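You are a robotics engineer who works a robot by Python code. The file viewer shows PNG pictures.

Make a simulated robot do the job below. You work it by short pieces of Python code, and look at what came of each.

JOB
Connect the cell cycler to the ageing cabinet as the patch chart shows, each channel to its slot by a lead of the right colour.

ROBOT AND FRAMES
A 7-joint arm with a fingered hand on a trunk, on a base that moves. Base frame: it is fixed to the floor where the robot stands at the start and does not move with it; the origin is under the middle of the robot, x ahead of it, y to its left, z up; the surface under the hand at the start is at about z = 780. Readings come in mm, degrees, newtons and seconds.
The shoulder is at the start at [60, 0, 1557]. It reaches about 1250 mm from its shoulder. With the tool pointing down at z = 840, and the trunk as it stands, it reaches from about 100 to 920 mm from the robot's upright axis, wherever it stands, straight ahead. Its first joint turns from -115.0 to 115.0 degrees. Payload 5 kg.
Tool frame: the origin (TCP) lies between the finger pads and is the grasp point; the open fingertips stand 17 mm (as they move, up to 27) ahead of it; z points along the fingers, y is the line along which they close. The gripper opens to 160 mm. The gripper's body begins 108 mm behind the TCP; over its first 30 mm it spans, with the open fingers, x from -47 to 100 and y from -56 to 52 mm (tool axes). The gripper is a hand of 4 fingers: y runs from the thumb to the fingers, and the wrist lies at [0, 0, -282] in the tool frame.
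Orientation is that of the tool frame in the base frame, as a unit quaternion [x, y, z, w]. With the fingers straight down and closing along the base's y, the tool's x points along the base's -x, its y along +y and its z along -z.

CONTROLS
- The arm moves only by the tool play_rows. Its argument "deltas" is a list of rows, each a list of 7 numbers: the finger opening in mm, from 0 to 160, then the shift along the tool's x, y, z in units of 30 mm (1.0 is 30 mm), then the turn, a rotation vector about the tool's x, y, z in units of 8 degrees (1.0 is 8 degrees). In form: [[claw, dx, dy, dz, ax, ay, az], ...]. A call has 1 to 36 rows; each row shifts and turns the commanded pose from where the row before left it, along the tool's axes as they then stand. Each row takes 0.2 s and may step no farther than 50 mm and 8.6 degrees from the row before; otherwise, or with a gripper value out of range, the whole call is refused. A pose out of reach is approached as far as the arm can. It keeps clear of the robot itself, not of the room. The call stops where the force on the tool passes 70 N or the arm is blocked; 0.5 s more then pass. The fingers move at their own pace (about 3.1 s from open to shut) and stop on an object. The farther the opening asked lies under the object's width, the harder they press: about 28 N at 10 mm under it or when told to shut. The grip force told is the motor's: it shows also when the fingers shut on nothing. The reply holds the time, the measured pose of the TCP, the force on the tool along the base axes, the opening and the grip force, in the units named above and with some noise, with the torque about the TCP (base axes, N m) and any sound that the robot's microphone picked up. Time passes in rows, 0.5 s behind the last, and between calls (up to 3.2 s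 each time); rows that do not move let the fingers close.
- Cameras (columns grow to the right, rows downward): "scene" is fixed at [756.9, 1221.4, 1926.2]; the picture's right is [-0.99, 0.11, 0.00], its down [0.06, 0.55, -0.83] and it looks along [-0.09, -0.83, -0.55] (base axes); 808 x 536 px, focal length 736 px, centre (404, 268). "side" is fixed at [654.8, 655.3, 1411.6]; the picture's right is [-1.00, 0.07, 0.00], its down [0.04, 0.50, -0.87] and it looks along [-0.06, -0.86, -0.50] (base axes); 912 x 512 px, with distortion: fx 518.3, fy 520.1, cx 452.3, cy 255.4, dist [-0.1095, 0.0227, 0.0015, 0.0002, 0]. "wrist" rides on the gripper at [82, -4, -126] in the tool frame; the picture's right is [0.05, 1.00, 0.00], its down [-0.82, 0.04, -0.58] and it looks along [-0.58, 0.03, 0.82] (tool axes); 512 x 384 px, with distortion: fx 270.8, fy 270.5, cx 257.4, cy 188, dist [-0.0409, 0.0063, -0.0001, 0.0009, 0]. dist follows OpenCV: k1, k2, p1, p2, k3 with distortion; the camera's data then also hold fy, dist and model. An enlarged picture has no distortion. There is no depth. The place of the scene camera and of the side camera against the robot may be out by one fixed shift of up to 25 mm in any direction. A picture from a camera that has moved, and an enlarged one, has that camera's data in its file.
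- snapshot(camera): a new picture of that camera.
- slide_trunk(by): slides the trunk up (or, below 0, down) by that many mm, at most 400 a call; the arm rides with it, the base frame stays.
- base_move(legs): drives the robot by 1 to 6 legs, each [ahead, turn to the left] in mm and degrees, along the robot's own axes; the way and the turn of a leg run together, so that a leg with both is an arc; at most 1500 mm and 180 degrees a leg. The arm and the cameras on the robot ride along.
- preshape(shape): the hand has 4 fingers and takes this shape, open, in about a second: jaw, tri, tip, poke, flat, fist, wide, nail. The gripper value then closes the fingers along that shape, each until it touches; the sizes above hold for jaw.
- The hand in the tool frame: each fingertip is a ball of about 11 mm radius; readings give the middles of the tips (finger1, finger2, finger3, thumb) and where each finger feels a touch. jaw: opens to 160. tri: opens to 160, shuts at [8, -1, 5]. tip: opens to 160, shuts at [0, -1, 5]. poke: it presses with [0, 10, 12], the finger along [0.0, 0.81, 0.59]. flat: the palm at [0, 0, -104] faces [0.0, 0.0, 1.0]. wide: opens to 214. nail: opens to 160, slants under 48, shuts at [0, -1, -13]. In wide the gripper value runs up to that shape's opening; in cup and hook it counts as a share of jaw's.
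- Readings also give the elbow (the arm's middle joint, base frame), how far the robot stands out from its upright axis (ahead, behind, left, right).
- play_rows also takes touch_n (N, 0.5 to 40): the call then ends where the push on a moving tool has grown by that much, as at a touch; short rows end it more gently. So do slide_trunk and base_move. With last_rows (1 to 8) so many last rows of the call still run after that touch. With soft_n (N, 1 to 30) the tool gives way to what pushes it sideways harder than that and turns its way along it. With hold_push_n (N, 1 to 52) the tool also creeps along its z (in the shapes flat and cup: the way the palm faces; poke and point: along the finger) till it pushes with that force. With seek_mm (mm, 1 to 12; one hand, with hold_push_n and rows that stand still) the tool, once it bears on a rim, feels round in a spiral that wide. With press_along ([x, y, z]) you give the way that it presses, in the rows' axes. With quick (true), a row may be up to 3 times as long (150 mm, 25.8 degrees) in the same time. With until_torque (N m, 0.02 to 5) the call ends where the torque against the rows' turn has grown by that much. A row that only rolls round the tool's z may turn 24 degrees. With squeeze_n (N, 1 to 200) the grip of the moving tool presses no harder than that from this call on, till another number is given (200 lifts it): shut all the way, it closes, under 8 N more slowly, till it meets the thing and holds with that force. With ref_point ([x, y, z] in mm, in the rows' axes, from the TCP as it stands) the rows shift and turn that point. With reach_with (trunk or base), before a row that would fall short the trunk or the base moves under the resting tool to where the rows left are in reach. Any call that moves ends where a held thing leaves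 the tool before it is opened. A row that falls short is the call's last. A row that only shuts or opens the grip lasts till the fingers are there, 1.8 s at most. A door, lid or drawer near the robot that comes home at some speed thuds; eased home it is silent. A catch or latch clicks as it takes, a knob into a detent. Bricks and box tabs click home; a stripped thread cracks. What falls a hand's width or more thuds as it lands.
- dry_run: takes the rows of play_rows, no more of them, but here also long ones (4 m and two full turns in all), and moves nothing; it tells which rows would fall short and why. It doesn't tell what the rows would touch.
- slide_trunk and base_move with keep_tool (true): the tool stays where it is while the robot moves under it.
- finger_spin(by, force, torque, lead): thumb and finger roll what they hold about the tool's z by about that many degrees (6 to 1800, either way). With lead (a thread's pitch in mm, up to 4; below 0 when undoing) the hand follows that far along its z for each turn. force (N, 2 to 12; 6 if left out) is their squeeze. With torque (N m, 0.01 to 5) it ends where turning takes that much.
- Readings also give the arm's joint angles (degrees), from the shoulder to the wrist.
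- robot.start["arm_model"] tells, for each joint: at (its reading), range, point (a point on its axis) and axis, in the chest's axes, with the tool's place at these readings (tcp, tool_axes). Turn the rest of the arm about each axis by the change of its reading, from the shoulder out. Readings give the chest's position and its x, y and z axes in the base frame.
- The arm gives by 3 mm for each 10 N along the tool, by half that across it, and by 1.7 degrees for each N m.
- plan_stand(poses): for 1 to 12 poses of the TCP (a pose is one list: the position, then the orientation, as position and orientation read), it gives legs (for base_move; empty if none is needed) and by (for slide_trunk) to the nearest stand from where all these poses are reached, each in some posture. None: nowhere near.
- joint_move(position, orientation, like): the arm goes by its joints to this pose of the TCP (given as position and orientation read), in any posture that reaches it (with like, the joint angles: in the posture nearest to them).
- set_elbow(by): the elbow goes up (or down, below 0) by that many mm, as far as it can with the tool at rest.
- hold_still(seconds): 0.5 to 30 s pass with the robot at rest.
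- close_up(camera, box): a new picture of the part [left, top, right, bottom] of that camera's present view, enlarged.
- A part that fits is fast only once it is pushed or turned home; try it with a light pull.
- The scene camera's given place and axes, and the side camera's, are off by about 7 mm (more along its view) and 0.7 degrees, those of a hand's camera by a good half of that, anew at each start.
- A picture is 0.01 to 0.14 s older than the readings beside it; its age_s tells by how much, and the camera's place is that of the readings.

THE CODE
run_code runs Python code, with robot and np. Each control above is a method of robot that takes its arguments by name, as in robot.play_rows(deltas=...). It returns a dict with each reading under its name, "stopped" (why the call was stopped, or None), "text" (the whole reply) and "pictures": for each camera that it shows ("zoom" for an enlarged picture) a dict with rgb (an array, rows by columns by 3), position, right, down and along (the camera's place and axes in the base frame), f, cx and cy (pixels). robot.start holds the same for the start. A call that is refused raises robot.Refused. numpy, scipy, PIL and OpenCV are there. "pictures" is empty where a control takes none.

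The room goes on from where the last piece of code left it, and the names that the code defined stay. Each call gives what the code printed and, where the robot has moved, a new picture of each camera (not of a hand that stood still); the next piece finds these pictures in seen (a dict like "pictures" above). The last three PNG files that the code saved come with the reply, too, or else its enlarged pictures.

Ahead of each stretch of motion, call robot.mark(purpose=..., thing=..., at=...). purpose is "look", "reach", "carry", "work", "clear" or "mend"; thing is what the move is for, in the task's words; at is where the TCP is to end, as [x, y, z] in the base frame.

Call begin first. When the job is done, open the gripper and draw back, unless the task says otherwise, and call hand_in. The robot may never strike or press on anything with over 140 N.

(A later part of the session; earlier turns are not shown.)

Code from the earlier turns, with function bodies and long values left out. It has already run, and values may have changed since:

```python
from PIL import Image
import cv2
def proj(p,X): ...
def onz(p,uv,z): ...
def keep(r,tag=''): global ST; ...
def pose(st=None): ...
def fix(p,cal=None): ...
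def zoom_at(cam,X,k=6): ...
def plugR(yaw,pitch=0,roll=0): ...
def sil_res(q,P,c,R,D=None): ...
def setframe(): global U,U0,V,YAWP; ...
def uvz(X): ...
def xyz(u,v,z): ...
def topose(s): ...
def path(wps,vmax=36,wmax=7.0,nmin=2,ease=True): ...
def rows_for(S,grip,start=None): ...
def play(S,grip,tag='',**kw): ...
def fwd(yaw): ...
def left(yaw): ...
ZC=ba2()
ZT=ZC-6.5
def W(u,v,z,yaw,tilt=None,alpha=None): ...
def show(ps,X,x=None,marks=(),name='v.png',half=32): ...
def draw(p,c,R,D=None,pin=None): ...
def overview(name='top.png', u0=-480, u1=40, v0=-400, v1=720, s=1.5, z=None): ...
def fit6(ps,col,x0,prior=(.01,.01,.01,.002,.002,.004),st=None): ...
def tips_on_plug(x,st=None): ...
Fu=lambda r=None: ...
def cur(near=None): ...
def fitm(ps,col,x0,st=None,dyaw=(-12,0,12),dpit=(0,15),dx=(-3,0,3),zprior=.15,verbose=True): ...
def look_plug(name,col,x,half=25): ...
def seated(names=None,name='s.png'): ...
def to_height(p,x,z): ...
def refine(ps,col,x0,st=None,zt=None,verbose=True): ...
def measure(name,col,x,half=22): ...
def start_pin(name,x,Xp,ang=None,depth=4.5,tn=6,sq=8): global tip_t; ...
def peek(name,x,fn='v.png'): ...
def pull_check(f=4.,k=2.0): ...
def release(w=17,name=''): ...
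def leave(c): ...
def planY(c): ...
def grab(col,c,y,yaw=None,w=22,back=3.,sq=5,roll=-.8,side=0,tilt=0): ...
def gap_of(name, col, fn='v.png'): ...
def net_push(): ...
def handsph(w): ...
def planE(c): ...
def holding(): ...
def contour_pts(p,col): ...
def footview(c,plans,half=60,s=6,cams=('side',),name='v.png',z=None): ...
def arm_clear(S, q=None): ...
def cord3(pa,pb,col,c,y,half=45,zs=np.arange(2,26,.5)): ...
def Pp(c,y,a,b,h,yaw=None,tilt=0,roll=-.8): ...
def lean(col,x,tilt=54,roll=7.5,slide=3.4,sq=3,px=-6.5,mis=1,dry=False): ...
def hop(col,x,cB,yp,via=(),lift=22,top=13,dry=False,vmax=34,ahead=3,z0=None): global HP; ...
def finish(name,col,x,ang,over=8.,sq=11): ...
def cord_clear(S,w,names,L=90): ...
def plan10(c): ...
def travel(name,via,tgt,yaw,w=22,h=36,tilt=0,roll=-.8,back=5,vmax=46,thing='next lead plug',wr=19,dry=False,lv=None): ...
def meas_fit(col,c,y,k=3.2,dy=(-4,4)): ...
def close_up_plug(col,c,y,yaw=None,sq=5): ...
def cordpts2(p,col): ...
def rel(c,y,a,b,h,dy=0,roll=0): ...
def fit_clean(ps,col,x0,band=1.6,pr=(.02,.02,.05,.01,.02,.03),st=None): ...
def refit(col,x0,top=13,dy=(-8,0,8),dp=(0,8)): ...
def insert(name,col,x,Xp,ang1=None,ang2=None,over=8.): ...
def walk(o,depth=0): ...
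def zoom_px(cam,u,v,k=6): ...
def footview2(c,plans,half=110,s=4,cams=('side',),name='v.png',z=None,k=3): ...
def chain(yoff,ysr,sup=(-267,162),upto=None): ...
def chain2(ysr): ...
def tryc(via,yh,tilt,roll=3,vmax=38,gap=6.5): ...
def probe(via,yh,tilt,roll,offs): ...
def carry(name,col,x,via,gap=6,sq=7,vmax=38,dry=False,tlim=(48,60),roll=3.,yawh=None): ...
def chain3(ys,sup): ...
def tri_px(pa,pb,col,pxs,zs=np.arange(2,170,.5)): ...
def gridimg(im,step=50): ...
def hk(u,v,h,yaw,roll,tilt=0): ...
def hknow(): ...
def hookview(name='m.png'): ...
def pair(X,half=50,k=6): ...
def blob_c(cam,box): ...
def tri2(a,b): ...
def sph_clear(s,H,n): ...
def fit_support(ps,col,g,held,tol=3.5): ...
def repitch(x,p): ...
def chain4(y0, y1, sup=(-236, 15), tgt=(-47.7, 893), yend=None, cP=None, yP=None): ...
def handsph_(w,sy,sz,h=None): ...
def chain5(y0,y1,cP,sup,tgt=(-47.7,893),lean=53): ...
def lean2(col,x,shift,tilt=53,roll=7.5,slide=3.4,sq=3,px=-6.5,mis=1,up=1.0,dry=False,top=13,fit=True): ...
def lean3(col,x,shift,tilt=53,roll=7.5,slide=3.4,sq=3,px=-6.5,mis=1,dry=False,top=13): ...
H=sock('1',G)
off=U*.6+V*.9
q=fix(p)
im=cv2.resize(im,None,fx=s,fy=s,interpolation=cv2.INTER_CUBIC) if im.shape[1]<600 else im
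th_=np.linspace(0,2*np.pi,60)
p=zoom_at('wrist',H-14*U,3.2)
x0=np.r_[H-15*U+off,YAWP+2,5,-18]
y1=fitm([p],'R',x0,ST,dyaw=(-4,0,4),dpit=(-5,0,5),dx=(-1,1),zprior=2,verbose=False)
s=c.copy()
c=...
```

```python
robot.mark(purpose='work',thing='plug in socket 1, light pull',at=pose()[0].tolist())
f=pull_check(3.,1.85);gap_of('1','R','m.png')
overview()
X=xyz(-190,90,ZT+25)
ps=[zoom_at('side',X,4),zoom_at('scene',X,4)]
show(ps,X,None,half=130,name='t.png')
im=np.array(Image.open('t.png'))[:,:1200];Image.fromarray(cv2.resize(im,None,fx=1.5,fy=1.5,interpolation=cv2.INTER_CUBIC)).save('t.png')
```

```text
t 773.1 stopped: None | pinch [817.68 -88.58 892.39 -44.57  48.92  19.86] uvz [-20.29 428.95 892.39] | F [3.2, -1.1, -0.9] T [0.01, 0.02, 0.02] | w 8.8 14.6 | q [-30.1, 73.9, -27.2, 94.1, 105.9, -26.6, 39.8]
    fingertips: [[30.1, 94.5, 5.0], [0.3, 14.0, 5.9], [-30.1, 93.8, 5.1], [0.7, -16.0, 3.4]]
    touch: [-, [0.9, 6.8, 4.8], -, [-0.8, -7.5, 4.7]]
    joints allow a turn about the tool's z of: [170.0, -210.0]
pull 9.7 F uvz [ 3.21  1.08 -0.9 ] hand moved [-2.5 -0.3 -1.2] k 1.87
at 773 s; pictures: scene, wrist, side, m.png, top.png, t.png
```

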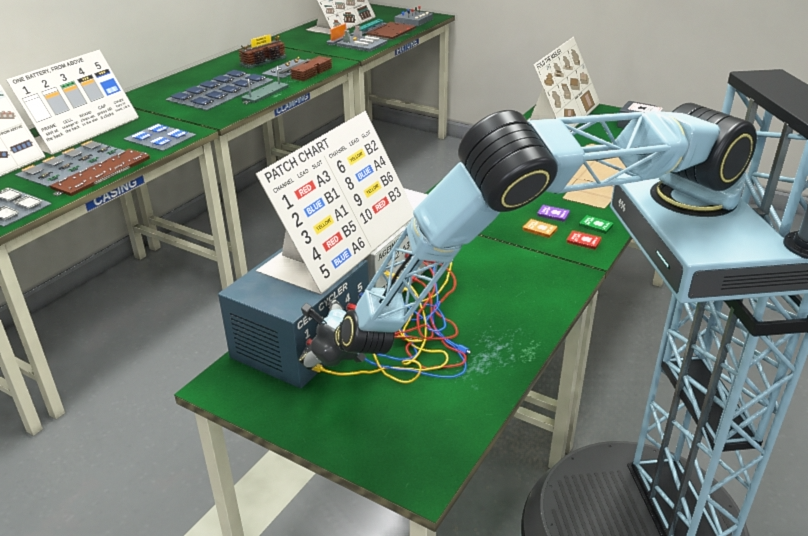

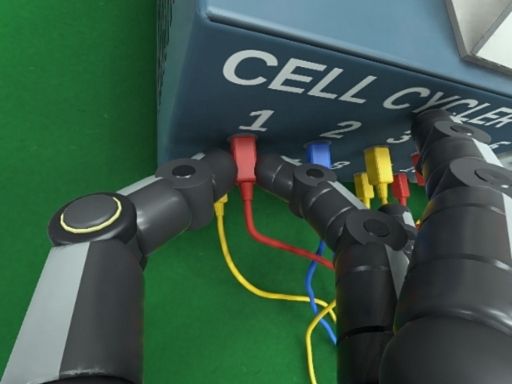

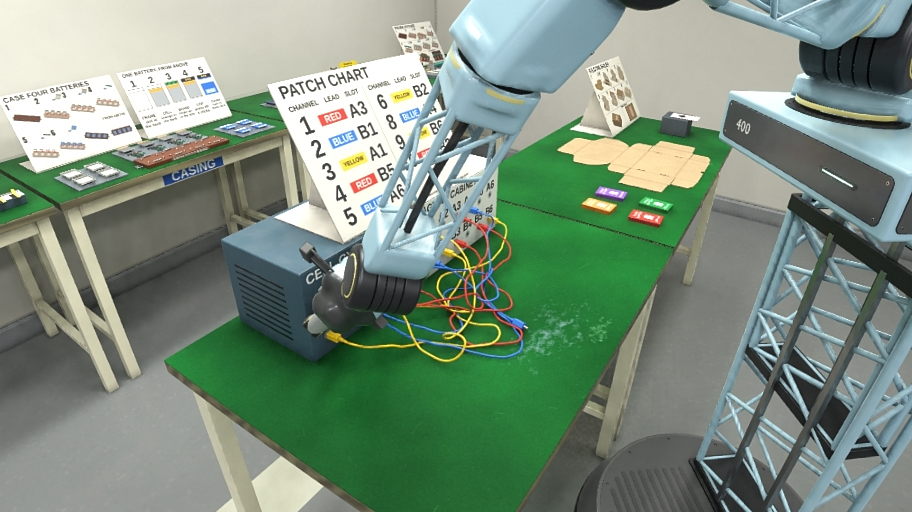

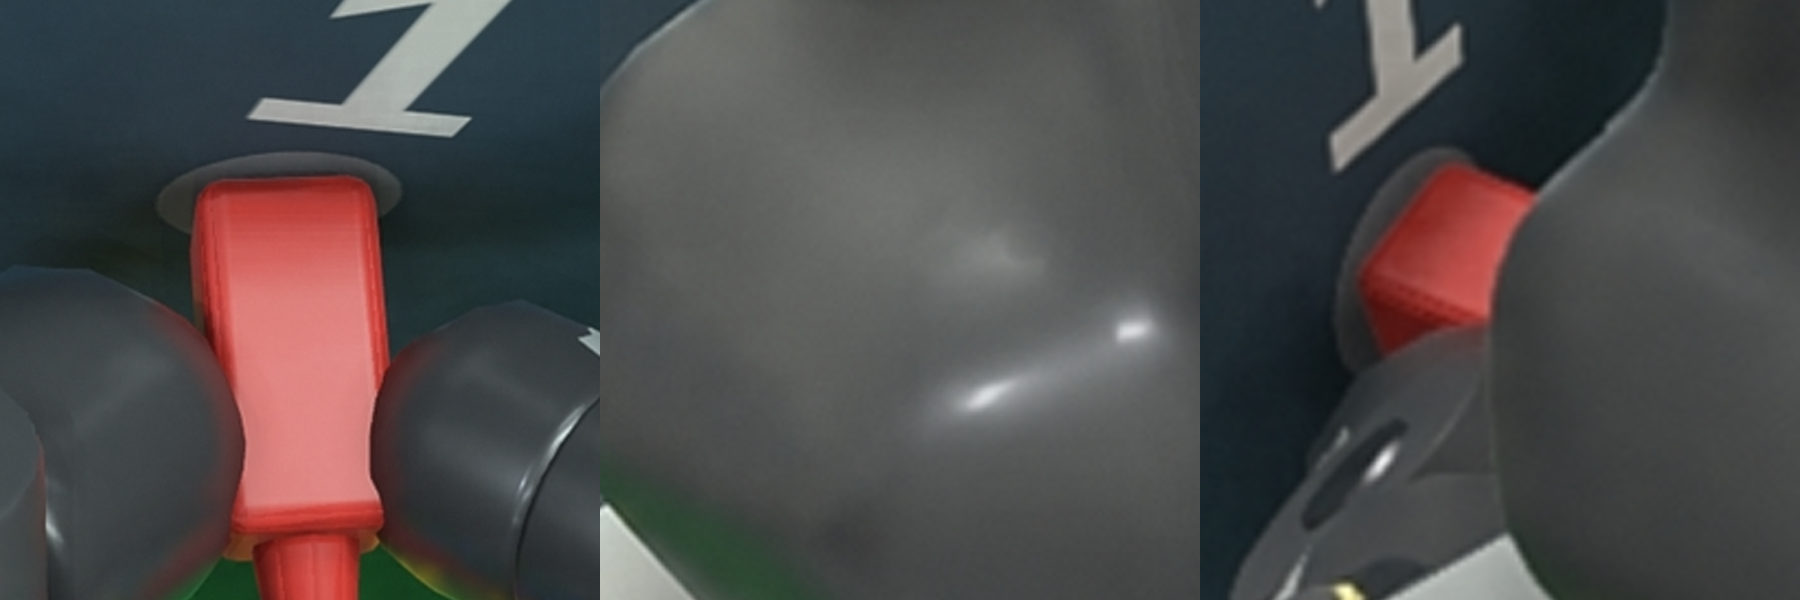

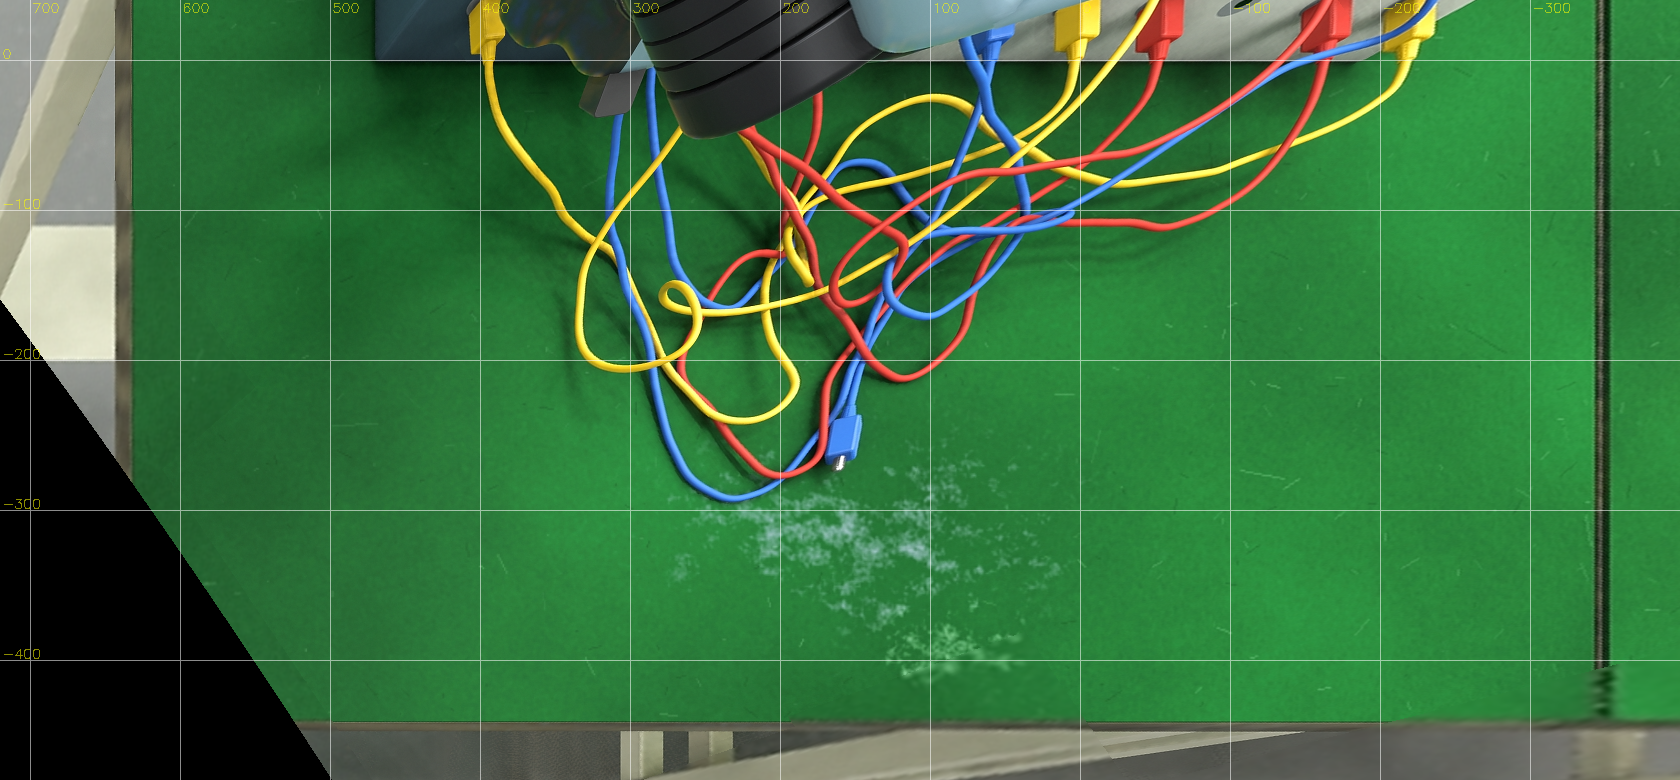

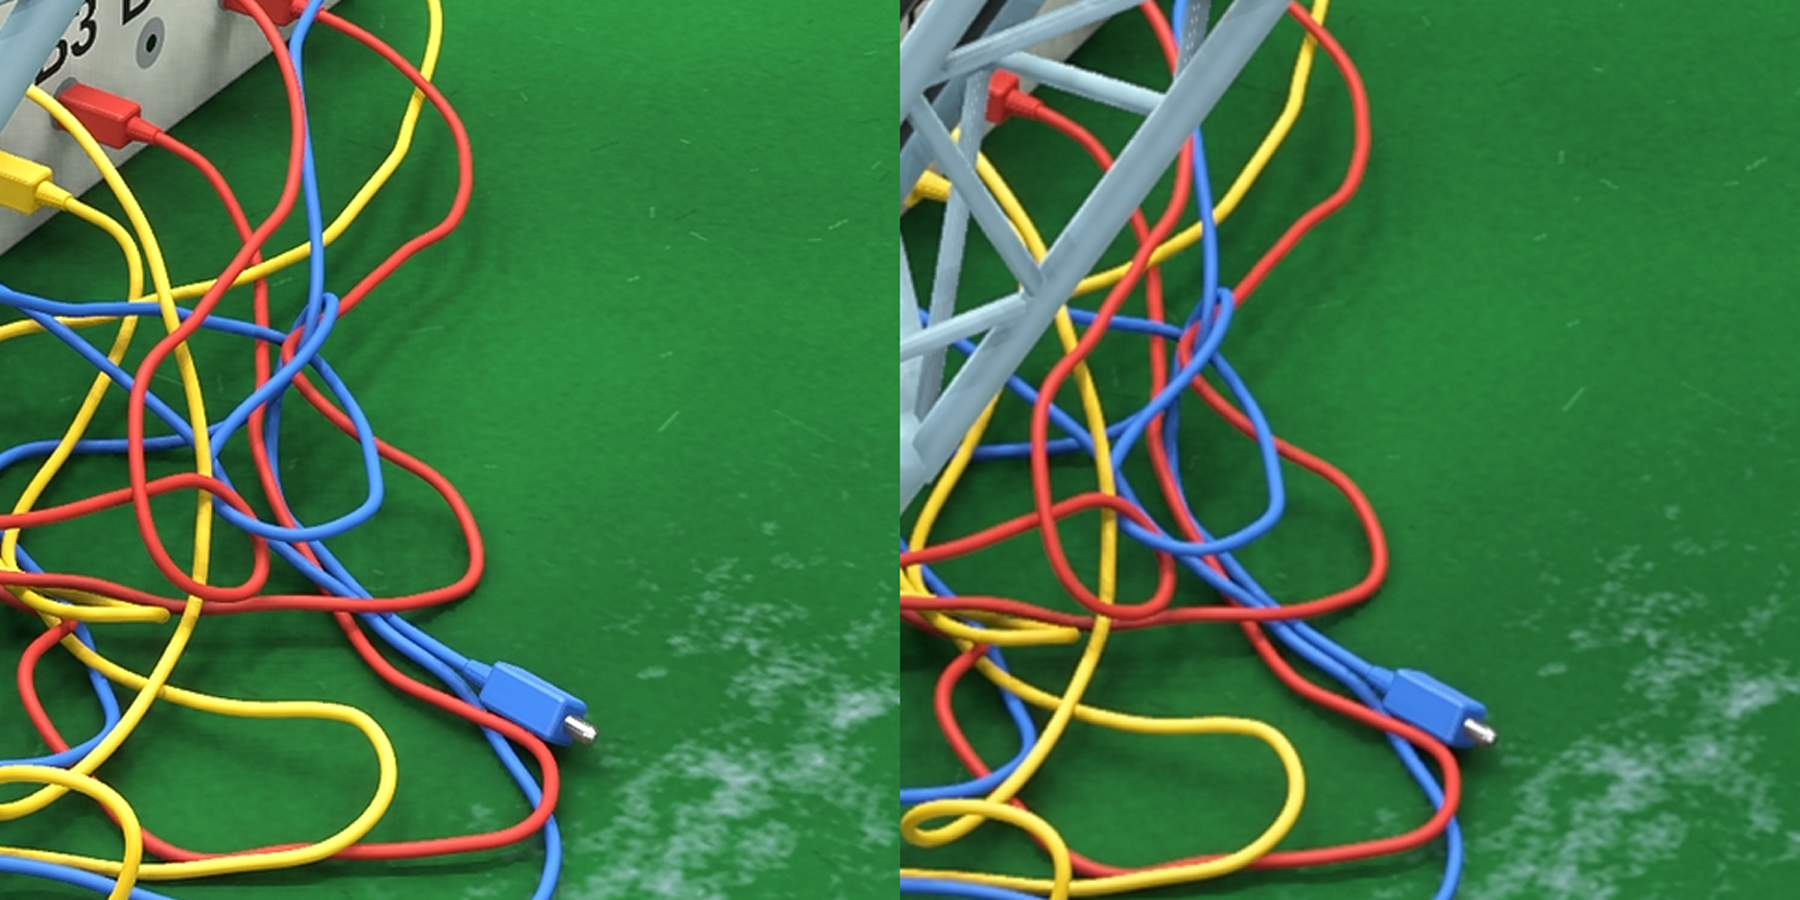

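```python
X=xyz(-252,161,ZC);ps=[zoom_at('side',X,6),zoom_at('scene',X,6)]
g=fit6(ps,'B',np.r_[X,YAWP+168,0,0],prior=(.01,.01,60,.002,5,5));show(ps,X,g,half=40,name='b.png')
cB3b=np.r_[g[:2],ZC];yB3b=g[3]
X=xyz(-235,255,ZT+15);pa,pb=zoom_at('side',X,5),zoom_at('scene',X,5)
for p,nm in ((pa,'a1.png'),):
    im=p['rgb'].copy();q=fix(p)
    pp,R=topose(Pp(cB3b,yB3b,-5.8,0,13))
    for t_,colr in (([30,123,-14],(255,255,255)),([-30,123,-14],(255,255,255)),([30,102,1],(0,255,255)),([-30,102,1],(0,255,255)),([0,19,6],(255,0,255))):
        P=pp+R@np.array(t_,float);uv=proj(q,P)[0];k=q['f']/((P-q['position'])@q['along']);cv2.circle(im,(int(uv[0]),int(uv[1])),int(11*k),colr,1);print(uvz(P).round())
    Image.fromarray(im).resize((im.shape[1]*2,im.shape[0]*2),Image.BICUBIC).save(nm)
im=pb['rgb'];Image.fromarray(im).resize((im.shape[1]*2,im.shape[0]*2),Image.BICUBIC).save('a2.png')
```

```text
fit6 [-253.8   162.33  787.08] above flat -0.0 yaw,pitch,roll [182.06 -13.79   0.  ] [164, 136] 0.169
[-282.  285.  811.]
[-222.  287.  811.]
[-282.  263.  796.]
[-222.  266.  796.]
[-249.  182.  793.]
at 773 s; pictures: b.png, a1.png, a2.png
```

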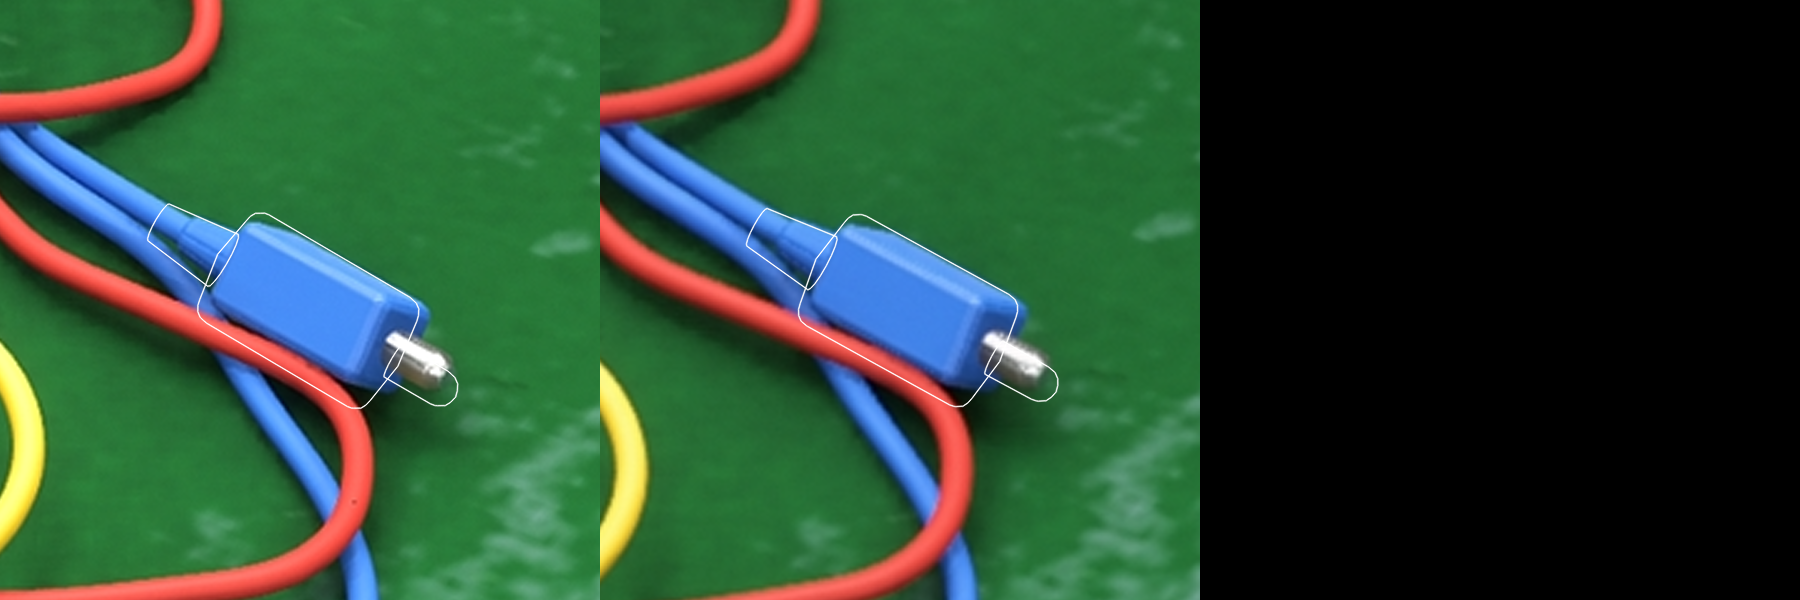

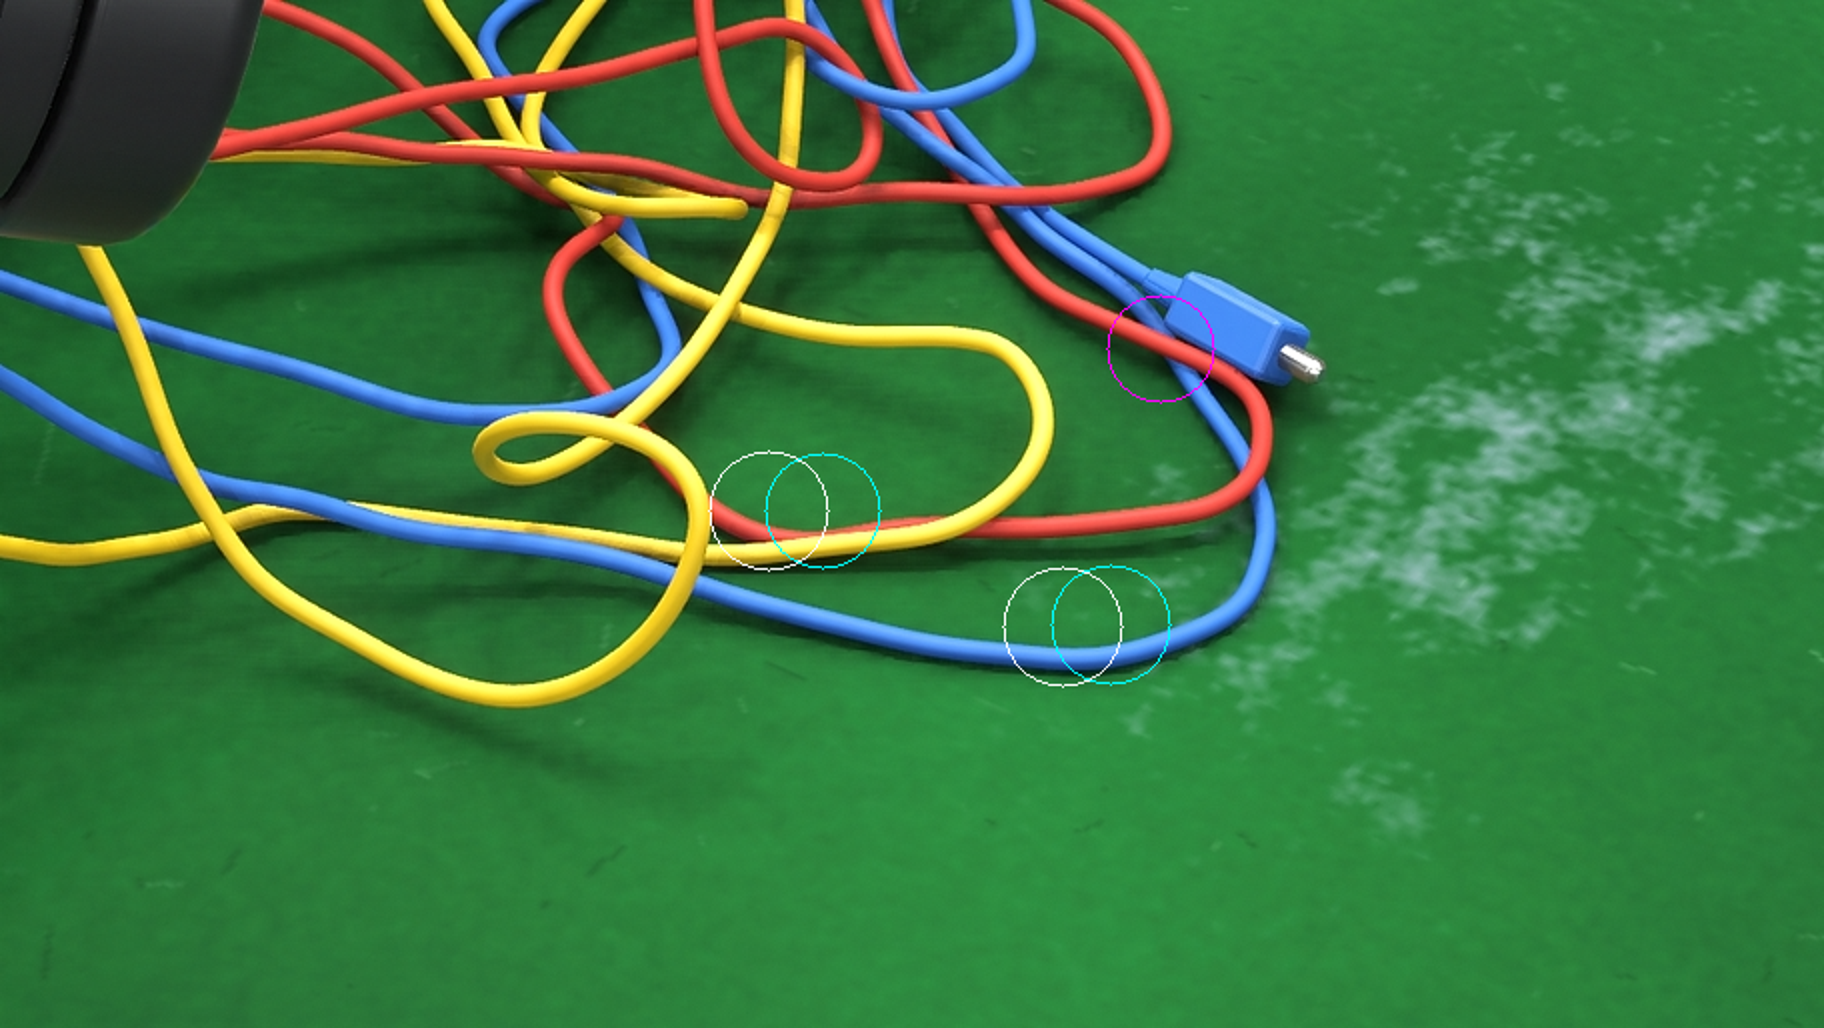

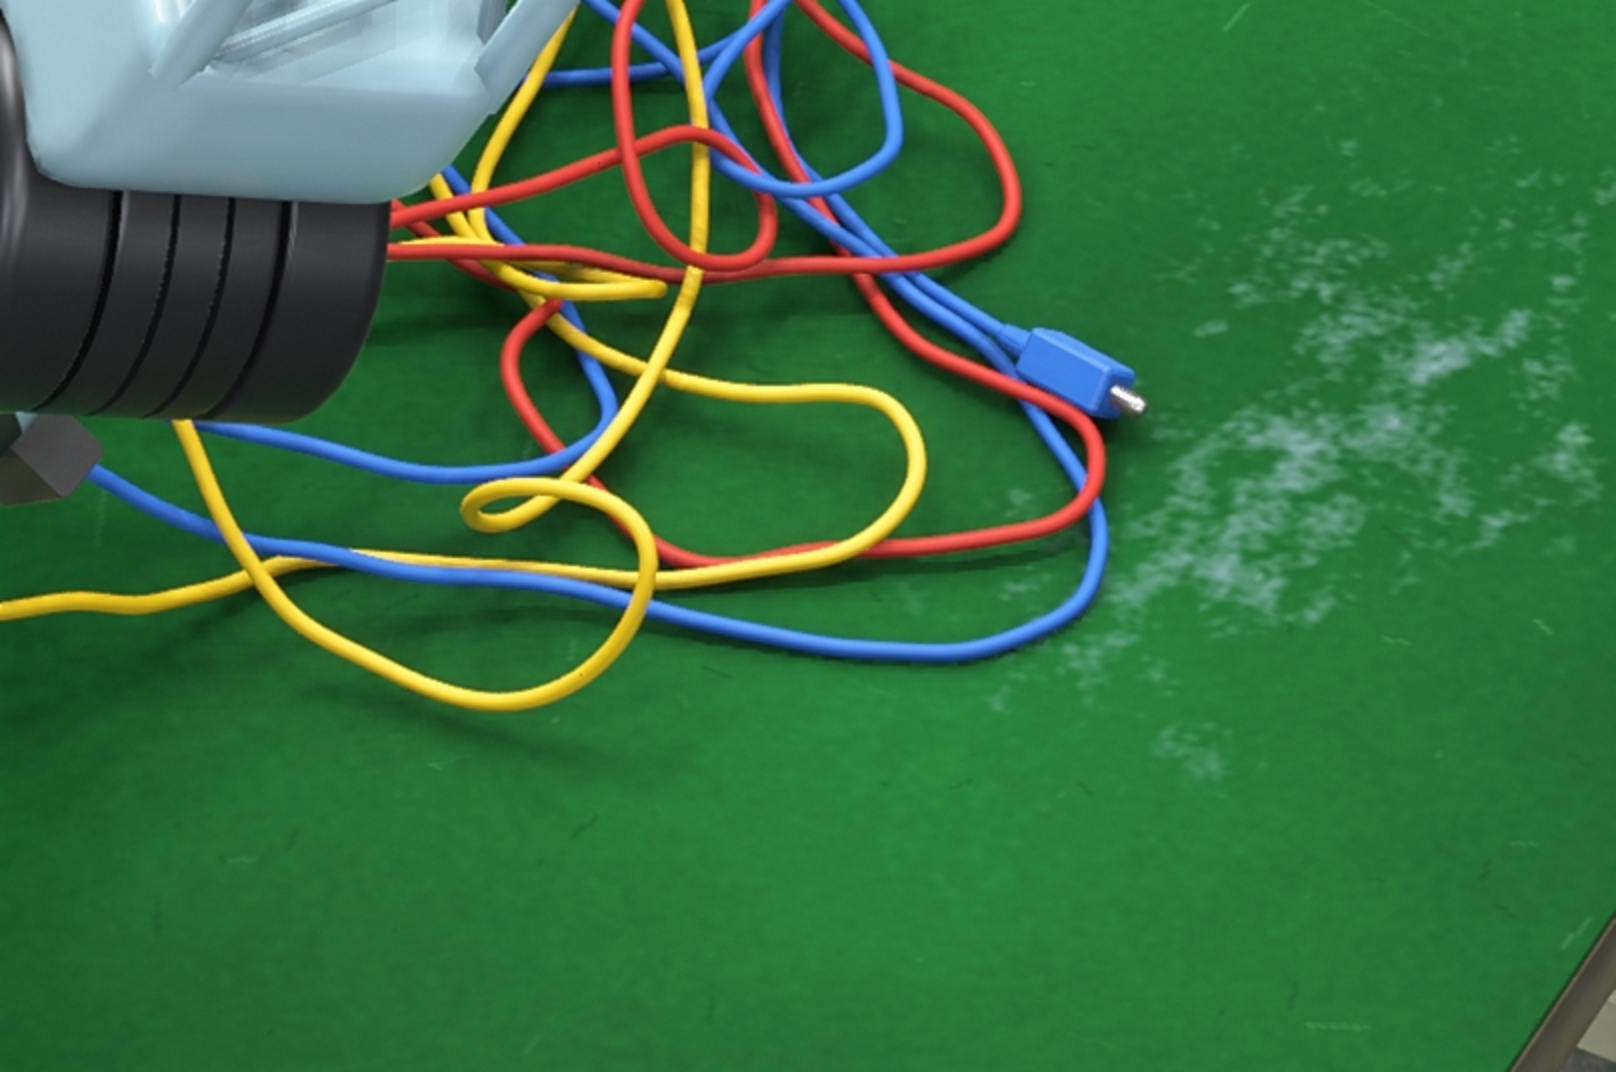

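```python
X=xyz(-253,162,ZC);ps=[zoom_at('side',X,6),zoom_at('scene',X,6)]
res=[]
for rl in (-40,-25,25,40):
    for yy in (162,172):
        g=fit6(ps,'B',np.r_[xyz(-254,163,ZC+2.3),YAWP+yy,0,rl],prior=(.01,.01,3,.002,.02,.004));res.append(g)
def sc_(g): return sum(np.exp(-(sil_res(fix(p),contour_pts(p,'B'),g[:3],plugR(*g[3:]))/.3)**2).sum() for p in ps)
s_=[sc_(g) for g in res];print(np.round(s_));g=res[int(np.argmax(s_))];gB=g.copy();show(ps,X,g,half=30,name='b.png')
print('Y curl');tri_px(pa,pb,'Y',[(u/2,v/2) for u,v in ((640,435),(685,475),(697,530),(680,595),(630,655),(560,690),(480,690),(380,650))])
print('Y6');tri_px(pa,pb,'Y',[(u/2,v/2) for u,v in ((780,550),(880,540),(960,525),(1025,470),(1040,400))])
print('R1');tri_px(pa,pb,'R',[(u/2,v/2) for u,v in ((1060,298),(1130,330),(1200,360),(1245,395),(1260,440),(1240,490),(1180,515),(1080,525))])
print('B1');print(uvz(onz(fix(pa),np.array([(1090,265),(1130,295),(1160,330),(1195,385),(1230,435),(1262,500),(1262,560),(1235,610),(1180,640),(1100,657),(1000,655),(900,640),(800,615)])/2,ZT+2)).round(1))
```

```text
fit6 [-255.64  163.29  789.35] above flat 2.3 yaw,pitch,roll [167.35   2.39 -38.55] [283, 229] 0.085
fit6 [-255.64  163.29  789.35] above flat 2.3 yaw,pitch,roll [167.35   2.39 -38.55] [283, 229] 0.085
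fit6 [-255.64  163.29  789.35] above flat 2.3 yaw,pitch,roll [167.35   2.39 -38.55] [283, 229] 0.085
fit6 [-255.68  163.41  789.35] above flat 2.3 yaw,pitch,roll [200.17 -24.78 -40.53] [285, 228] 0.161
fit6 [-255.69  163.41  789.35] above flat 2.3 yaw,pitch,roll [200.07 -24.69  49.43] [285, 228] 0.161
fit6 [-255.69  163.41  789.35] above flat 2.3 yaw,pitch,roll [200.07 -24.69  49.43] [285, 228] 0.161
fit6 [-255.69  163.41  789.35] above flat 2.3 yaw,pitch,roll [200.07 -24.69  49.43] [285, 228] 0.161
fit6 [-255.69  163.41  789.35] above flat 2.3 yaw,pitch,roll [200.07 -24.69  49.43] [285, 228] 0.161
[413. 413. 413. 318. 318. 318. 318. 318.]
Y curl
(320.0, 217.5) [[-224.0, 333.0, 80.0]]
(342.5, 237.5) [[-238.0, 342.0, 83.0]]
(348.5, 265.0) [[-250.0, 356.0, 86.0]]
(340.0, 297.5) [[-222.0, 317.0, 32.0]]
(315.0, 327.5) [[-221.0, 331.0, 27.0]]
(280.0, 345.0) [[-220.0, 352.0, 34.0]]
(240.0, 345.0) [[-237.0, 401.0, 78.0]]
(190.0, 325.0) [[-194.0, 368.0, 42.0], [-249.0, 443.0, 123.0]]
Y6
(390.0, 275.0) [[-227.0, 291.0, 26.0]]
(440.0, 270.0) [[-240.0, 277.0, 25.0]]
(480.0, 262.5) [[-251.0, 266.0, 26.0]]
(512.5, 235.0) [[-269.0, 277.0, 55.0]]
(520.0, 200.0) [[-266.0, 267.0, 63.0]]
R1
(530.0, 149.0) [[-226.0, 183.0, 16.0]]
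(565.0, 165.0) [[-242.0, 183.0, 14.0]]
(600.0, 180.0) [[-258.0, 184.0, 14.0]]
(622.5, 197.5) [[-269.0, 185.0, 12.0]]
(630.0, 220.0) [[-283.0, 208.0, 22.0], [-307.0, 261.0, 68.0]]
(620.0, 245.0) [[-299.0, 250.0, 46.0], [-338.0, 338.0, 123.0]]
(590.0, 257.5) [[-281.0, 236.0, 22.0]]
(540.0, 262.5) [[-267.0, 249.0, 22.0]]
B1
[[-217.8  153.5  782.6]
 [-229.4  157.8  782.6]
 [-239.9  164.7  782.6]
 [-254.1  176.5  782.6]
 [-267.1  186.6  782.6]
 [-281.4  200.8  782.6]
 [-289.6  216.6  782.6]
 [-292.   232.3  782.6]
 [-287.4  245.5  782.6]
 [-277.4  258.1  782.6]
 [-261.8  268.   782.6]
 [-244.4  274.8  782.6]
 [-225.4  279.3  782.6]]
at 773 s; pictures: b.png
```

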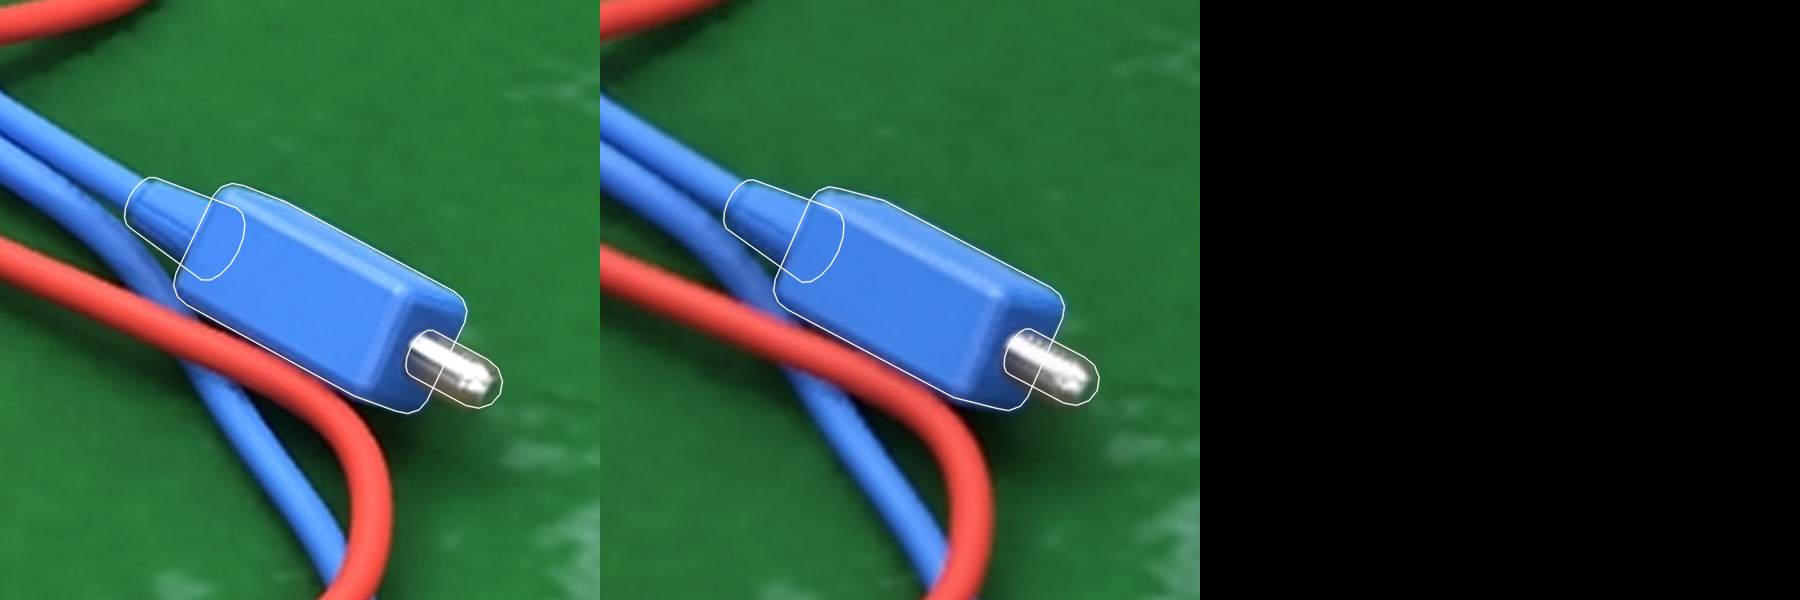

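```python
cB3b=np.r_[gB[:2],ZC];yB3b=gB[3]
def chain6(y0,yend,rest=True,tl=16):
    c=cur();r0=c[3]-YAWP;y=YAWP+y0
    wp=[c,leave(c),W(-140,415,955,YAWP+r0+(y0-r0)*.1,36,12),W(-290,300,935,YAWP+r0+(y0-r0)*.55,8,2),Pp(cB3b,y,45,0,70),Pp(cB3b,y,42,0,14),Pp(cB3b,y,-5,0,13)]
    w2=[wp[-1],Pp(cB3b,y,-5,0,45)]
    ys=y0
    if rest:
        ys=y0+42;w2+=[W(-268,225,835,YAWP+y0+25,0,0),W(-268,265,797,YAWP+ys,0,0),W(-268,265,795,YAWP+ys,tl,0),W(-290,230,840,YAWP+ys+(yend-ys)*.1,tl,0)]
    t_=tl if rest else 0
    w2+=[W(-320,100,850,YAWP+ys+(yend-ys)*.4,t_,0),W(-270,-60,870,YAWP+ys+(yend-ys)*.8,t_,0),W(-130,-150,895,YAWP+yend,tl,-8),W(-36,-152,895,YAWP+yend,tl,-10),W(-10,-152,895,YAWP+yend,tl+4,-10)]
    P=[path(wp[:5],vmax=150,wmax=24,ease=False),np.array(wp[5:]),path(w2,vmax=120,wmax=20,ease=False)]
    return np.vstack(P),np.cumsum([len(p) for p in P])
for y0,ye in ((173,0),(173,360),(-187,0)):
    for rest in (False,True):
        S,n=chain6(y0,ye,rest)
        try: print(y0,ye,rest,n,robot.dry_run(deltas=rows_for(S[:36],0))['text'].split('\n')[0][:220])
        except Exception as e: print(y0,ye,n,e)
```

```text
173 0 False [ 9 11 22] every row is in reach
173 0 True [ 9 11 27] every row is in reach
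173 360 False [ 9 11 23] would fall short: row 22 (row 22: the arm would meet the robot's body; short by 18.0 mm and 2.0 degrees; another posture of the arm reaches the last pose; with reach_with the robot looks for a place from which the rows a
173 360 True [ 9 11 23] every row is in reach
-187 0 False [ 9 11 23] every row is in reach
-187 0 True [ 9 11 23] every row is in reach
at 773 s; pictures: scene, wrist, side
```

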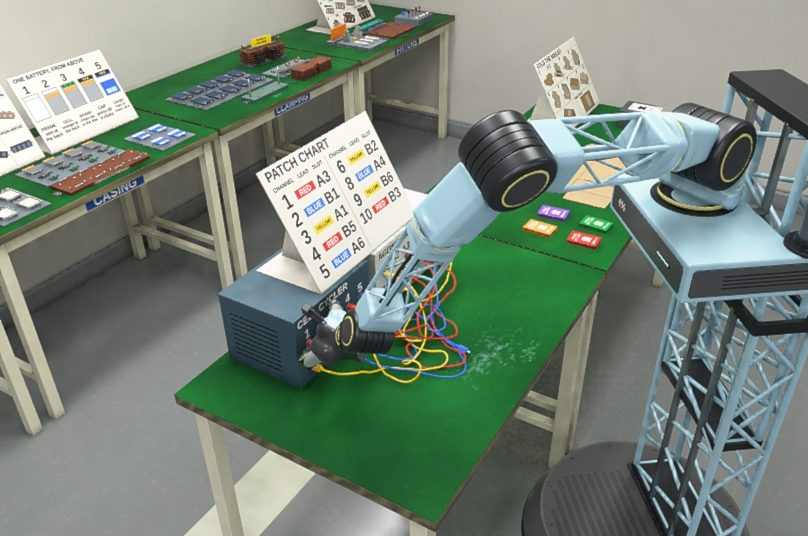

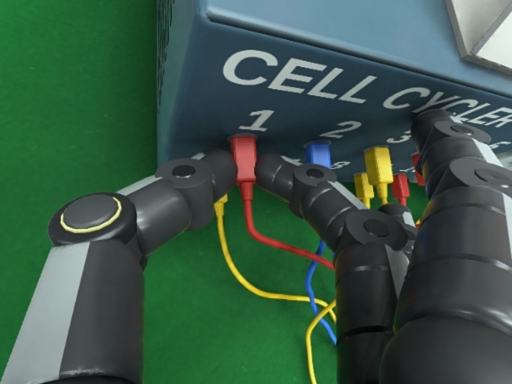

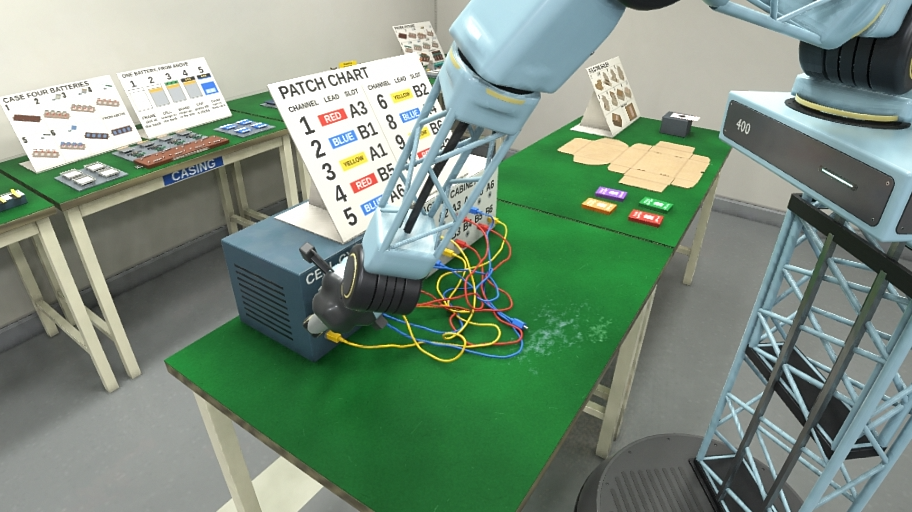

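```python
yP=yB3b-360;yh=YAWP-187
tgt=cB3b+fwd(yP)*44+left(yP)*3
viaL=[W(-135,418,952,YAWP-24,36,12),W(-280,320,935,YAWP-104,8,2),W(-306,200,870,YAWP-174,0,-.8)]
S=travel('1',viaL,tgt,yh,w=22,back=0,h=36,wr=18,dry=True)
print(cord_clear(S[:5],21,['2','3'],110))
r=travel('1',viaL,tgt,yh,w=22,back=0,h=36,wr=18,thing='blue lead plug for A6')
if r is not None:
    print('elbow',uvz(np.array(ST['elbow'])))
    ps=[zoom_at('wrist',cB3b,3),zoom_at('side',cB3b),zoom_at('scene',cB3b)];show(ps,gB[:3],gB,half=50)
    seated(['1','2','3','A3'])
```

```text
28 [11.99 37.01 23.39] plugged [ 27.  57.  80.  97. 111. 125. 137. 147. 153. 159. 162. 168. 175. 181. 190. 200. 207. 215. 221. 227. 234. 242. 241. 239. 228. 216. 208.]
every row is in reach
fingertips at the last pose, as now bent (base frame): [[482.0, -35.0, 816.0], [447.0, -114.0, 816.0], [524.0, -78.0, 816.0], [426.0, -135.0, 819.0]]
[23. 45. 63. 79. 89.]
28 [11.99 37.01 23.39] plugged [ 27.  57.  80.  97. 111. 125. 137. 147. 153. 159. 162. 168. 175. 181. 190. 200. 207. 215. 221. 227. 234. 242. 241. 239. 228. 216. 208.]
t 774.8 stopped: None | pinch [817.58 -88.08 892.19 -44.47  48.92  19.91] uvz [-20.68 429.29 892.19] | F [-0.1, 0.5, 0.3] T [0.0, -0.02, 0.01] | w 16.8 0.0 | q [-30.1, 73.9, -27.1, 94.0, 105.9, -26.7, 39.7]
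    fingertips: [[29.4, 118.0, -8.7], [-0.5, 18.3, 7.1], [-29.6, 114.9, -6.2], [0.2, -20.6, 5.1]]
    joints allow a turn about the tool's z of: [170.0, -210.0]
t 780.9 stopped: None | pinch [ 438.73 -124.97  816.7   135.08    0.03   -1.13] uvz [-298.24  168.81  816.7 ] | F [1.1, -1.0, -0.5] T [0.03, -0.06, -0.02] | w 20.8 0.1 | q [9.5, 61.8, -7.6, 131.2, 154.6, 13.5, 146.6]
    fingertips: [[29.8, 123.7, -14.7], [-0.4, 20.7, 6.5], [-29.4, 123.6, -14.6], [0.7, -23.5, 4.4]]
    joints allow a turn about the tool's z of: [30.0, -310.0]
elbow [-266.11  248.96 1559.8 ]
fit6 [-13.32 428.34 890.64] above flat 103.6 yaw,pitch,roll [  1.24   2.47 -13.15] [389, 315] 0.065
    1 centre - hole [-13.3   0.3   0.2]
fit6 [-13.57 376.66 890.13] above flat 103.0 yaw,pitch,roll [ -2.06   2.11 -17.93] [372, 305] 0.081
    2 centre - hole [-13.5   0.6  -0.3]
fit6 [-12.78 323.78 889.94] above flat 102.9 yaw,pitch,roll [ 0.18  2.1  -5.1 ] [357, 296] 0.043
    3 centre - hole [-12.7  -0.2  -0.5]
fit6 [-12.42   4.09 890.09] above flat 103.0 yaw,pitch,roll [ 0.44  1.37 -0.78] [283, 260] 0.079
    A3 centre - hole [-12.4  -0.3  -0.3]
at 781 s; pictures: scene, wrist, side, v.png, s.png
```

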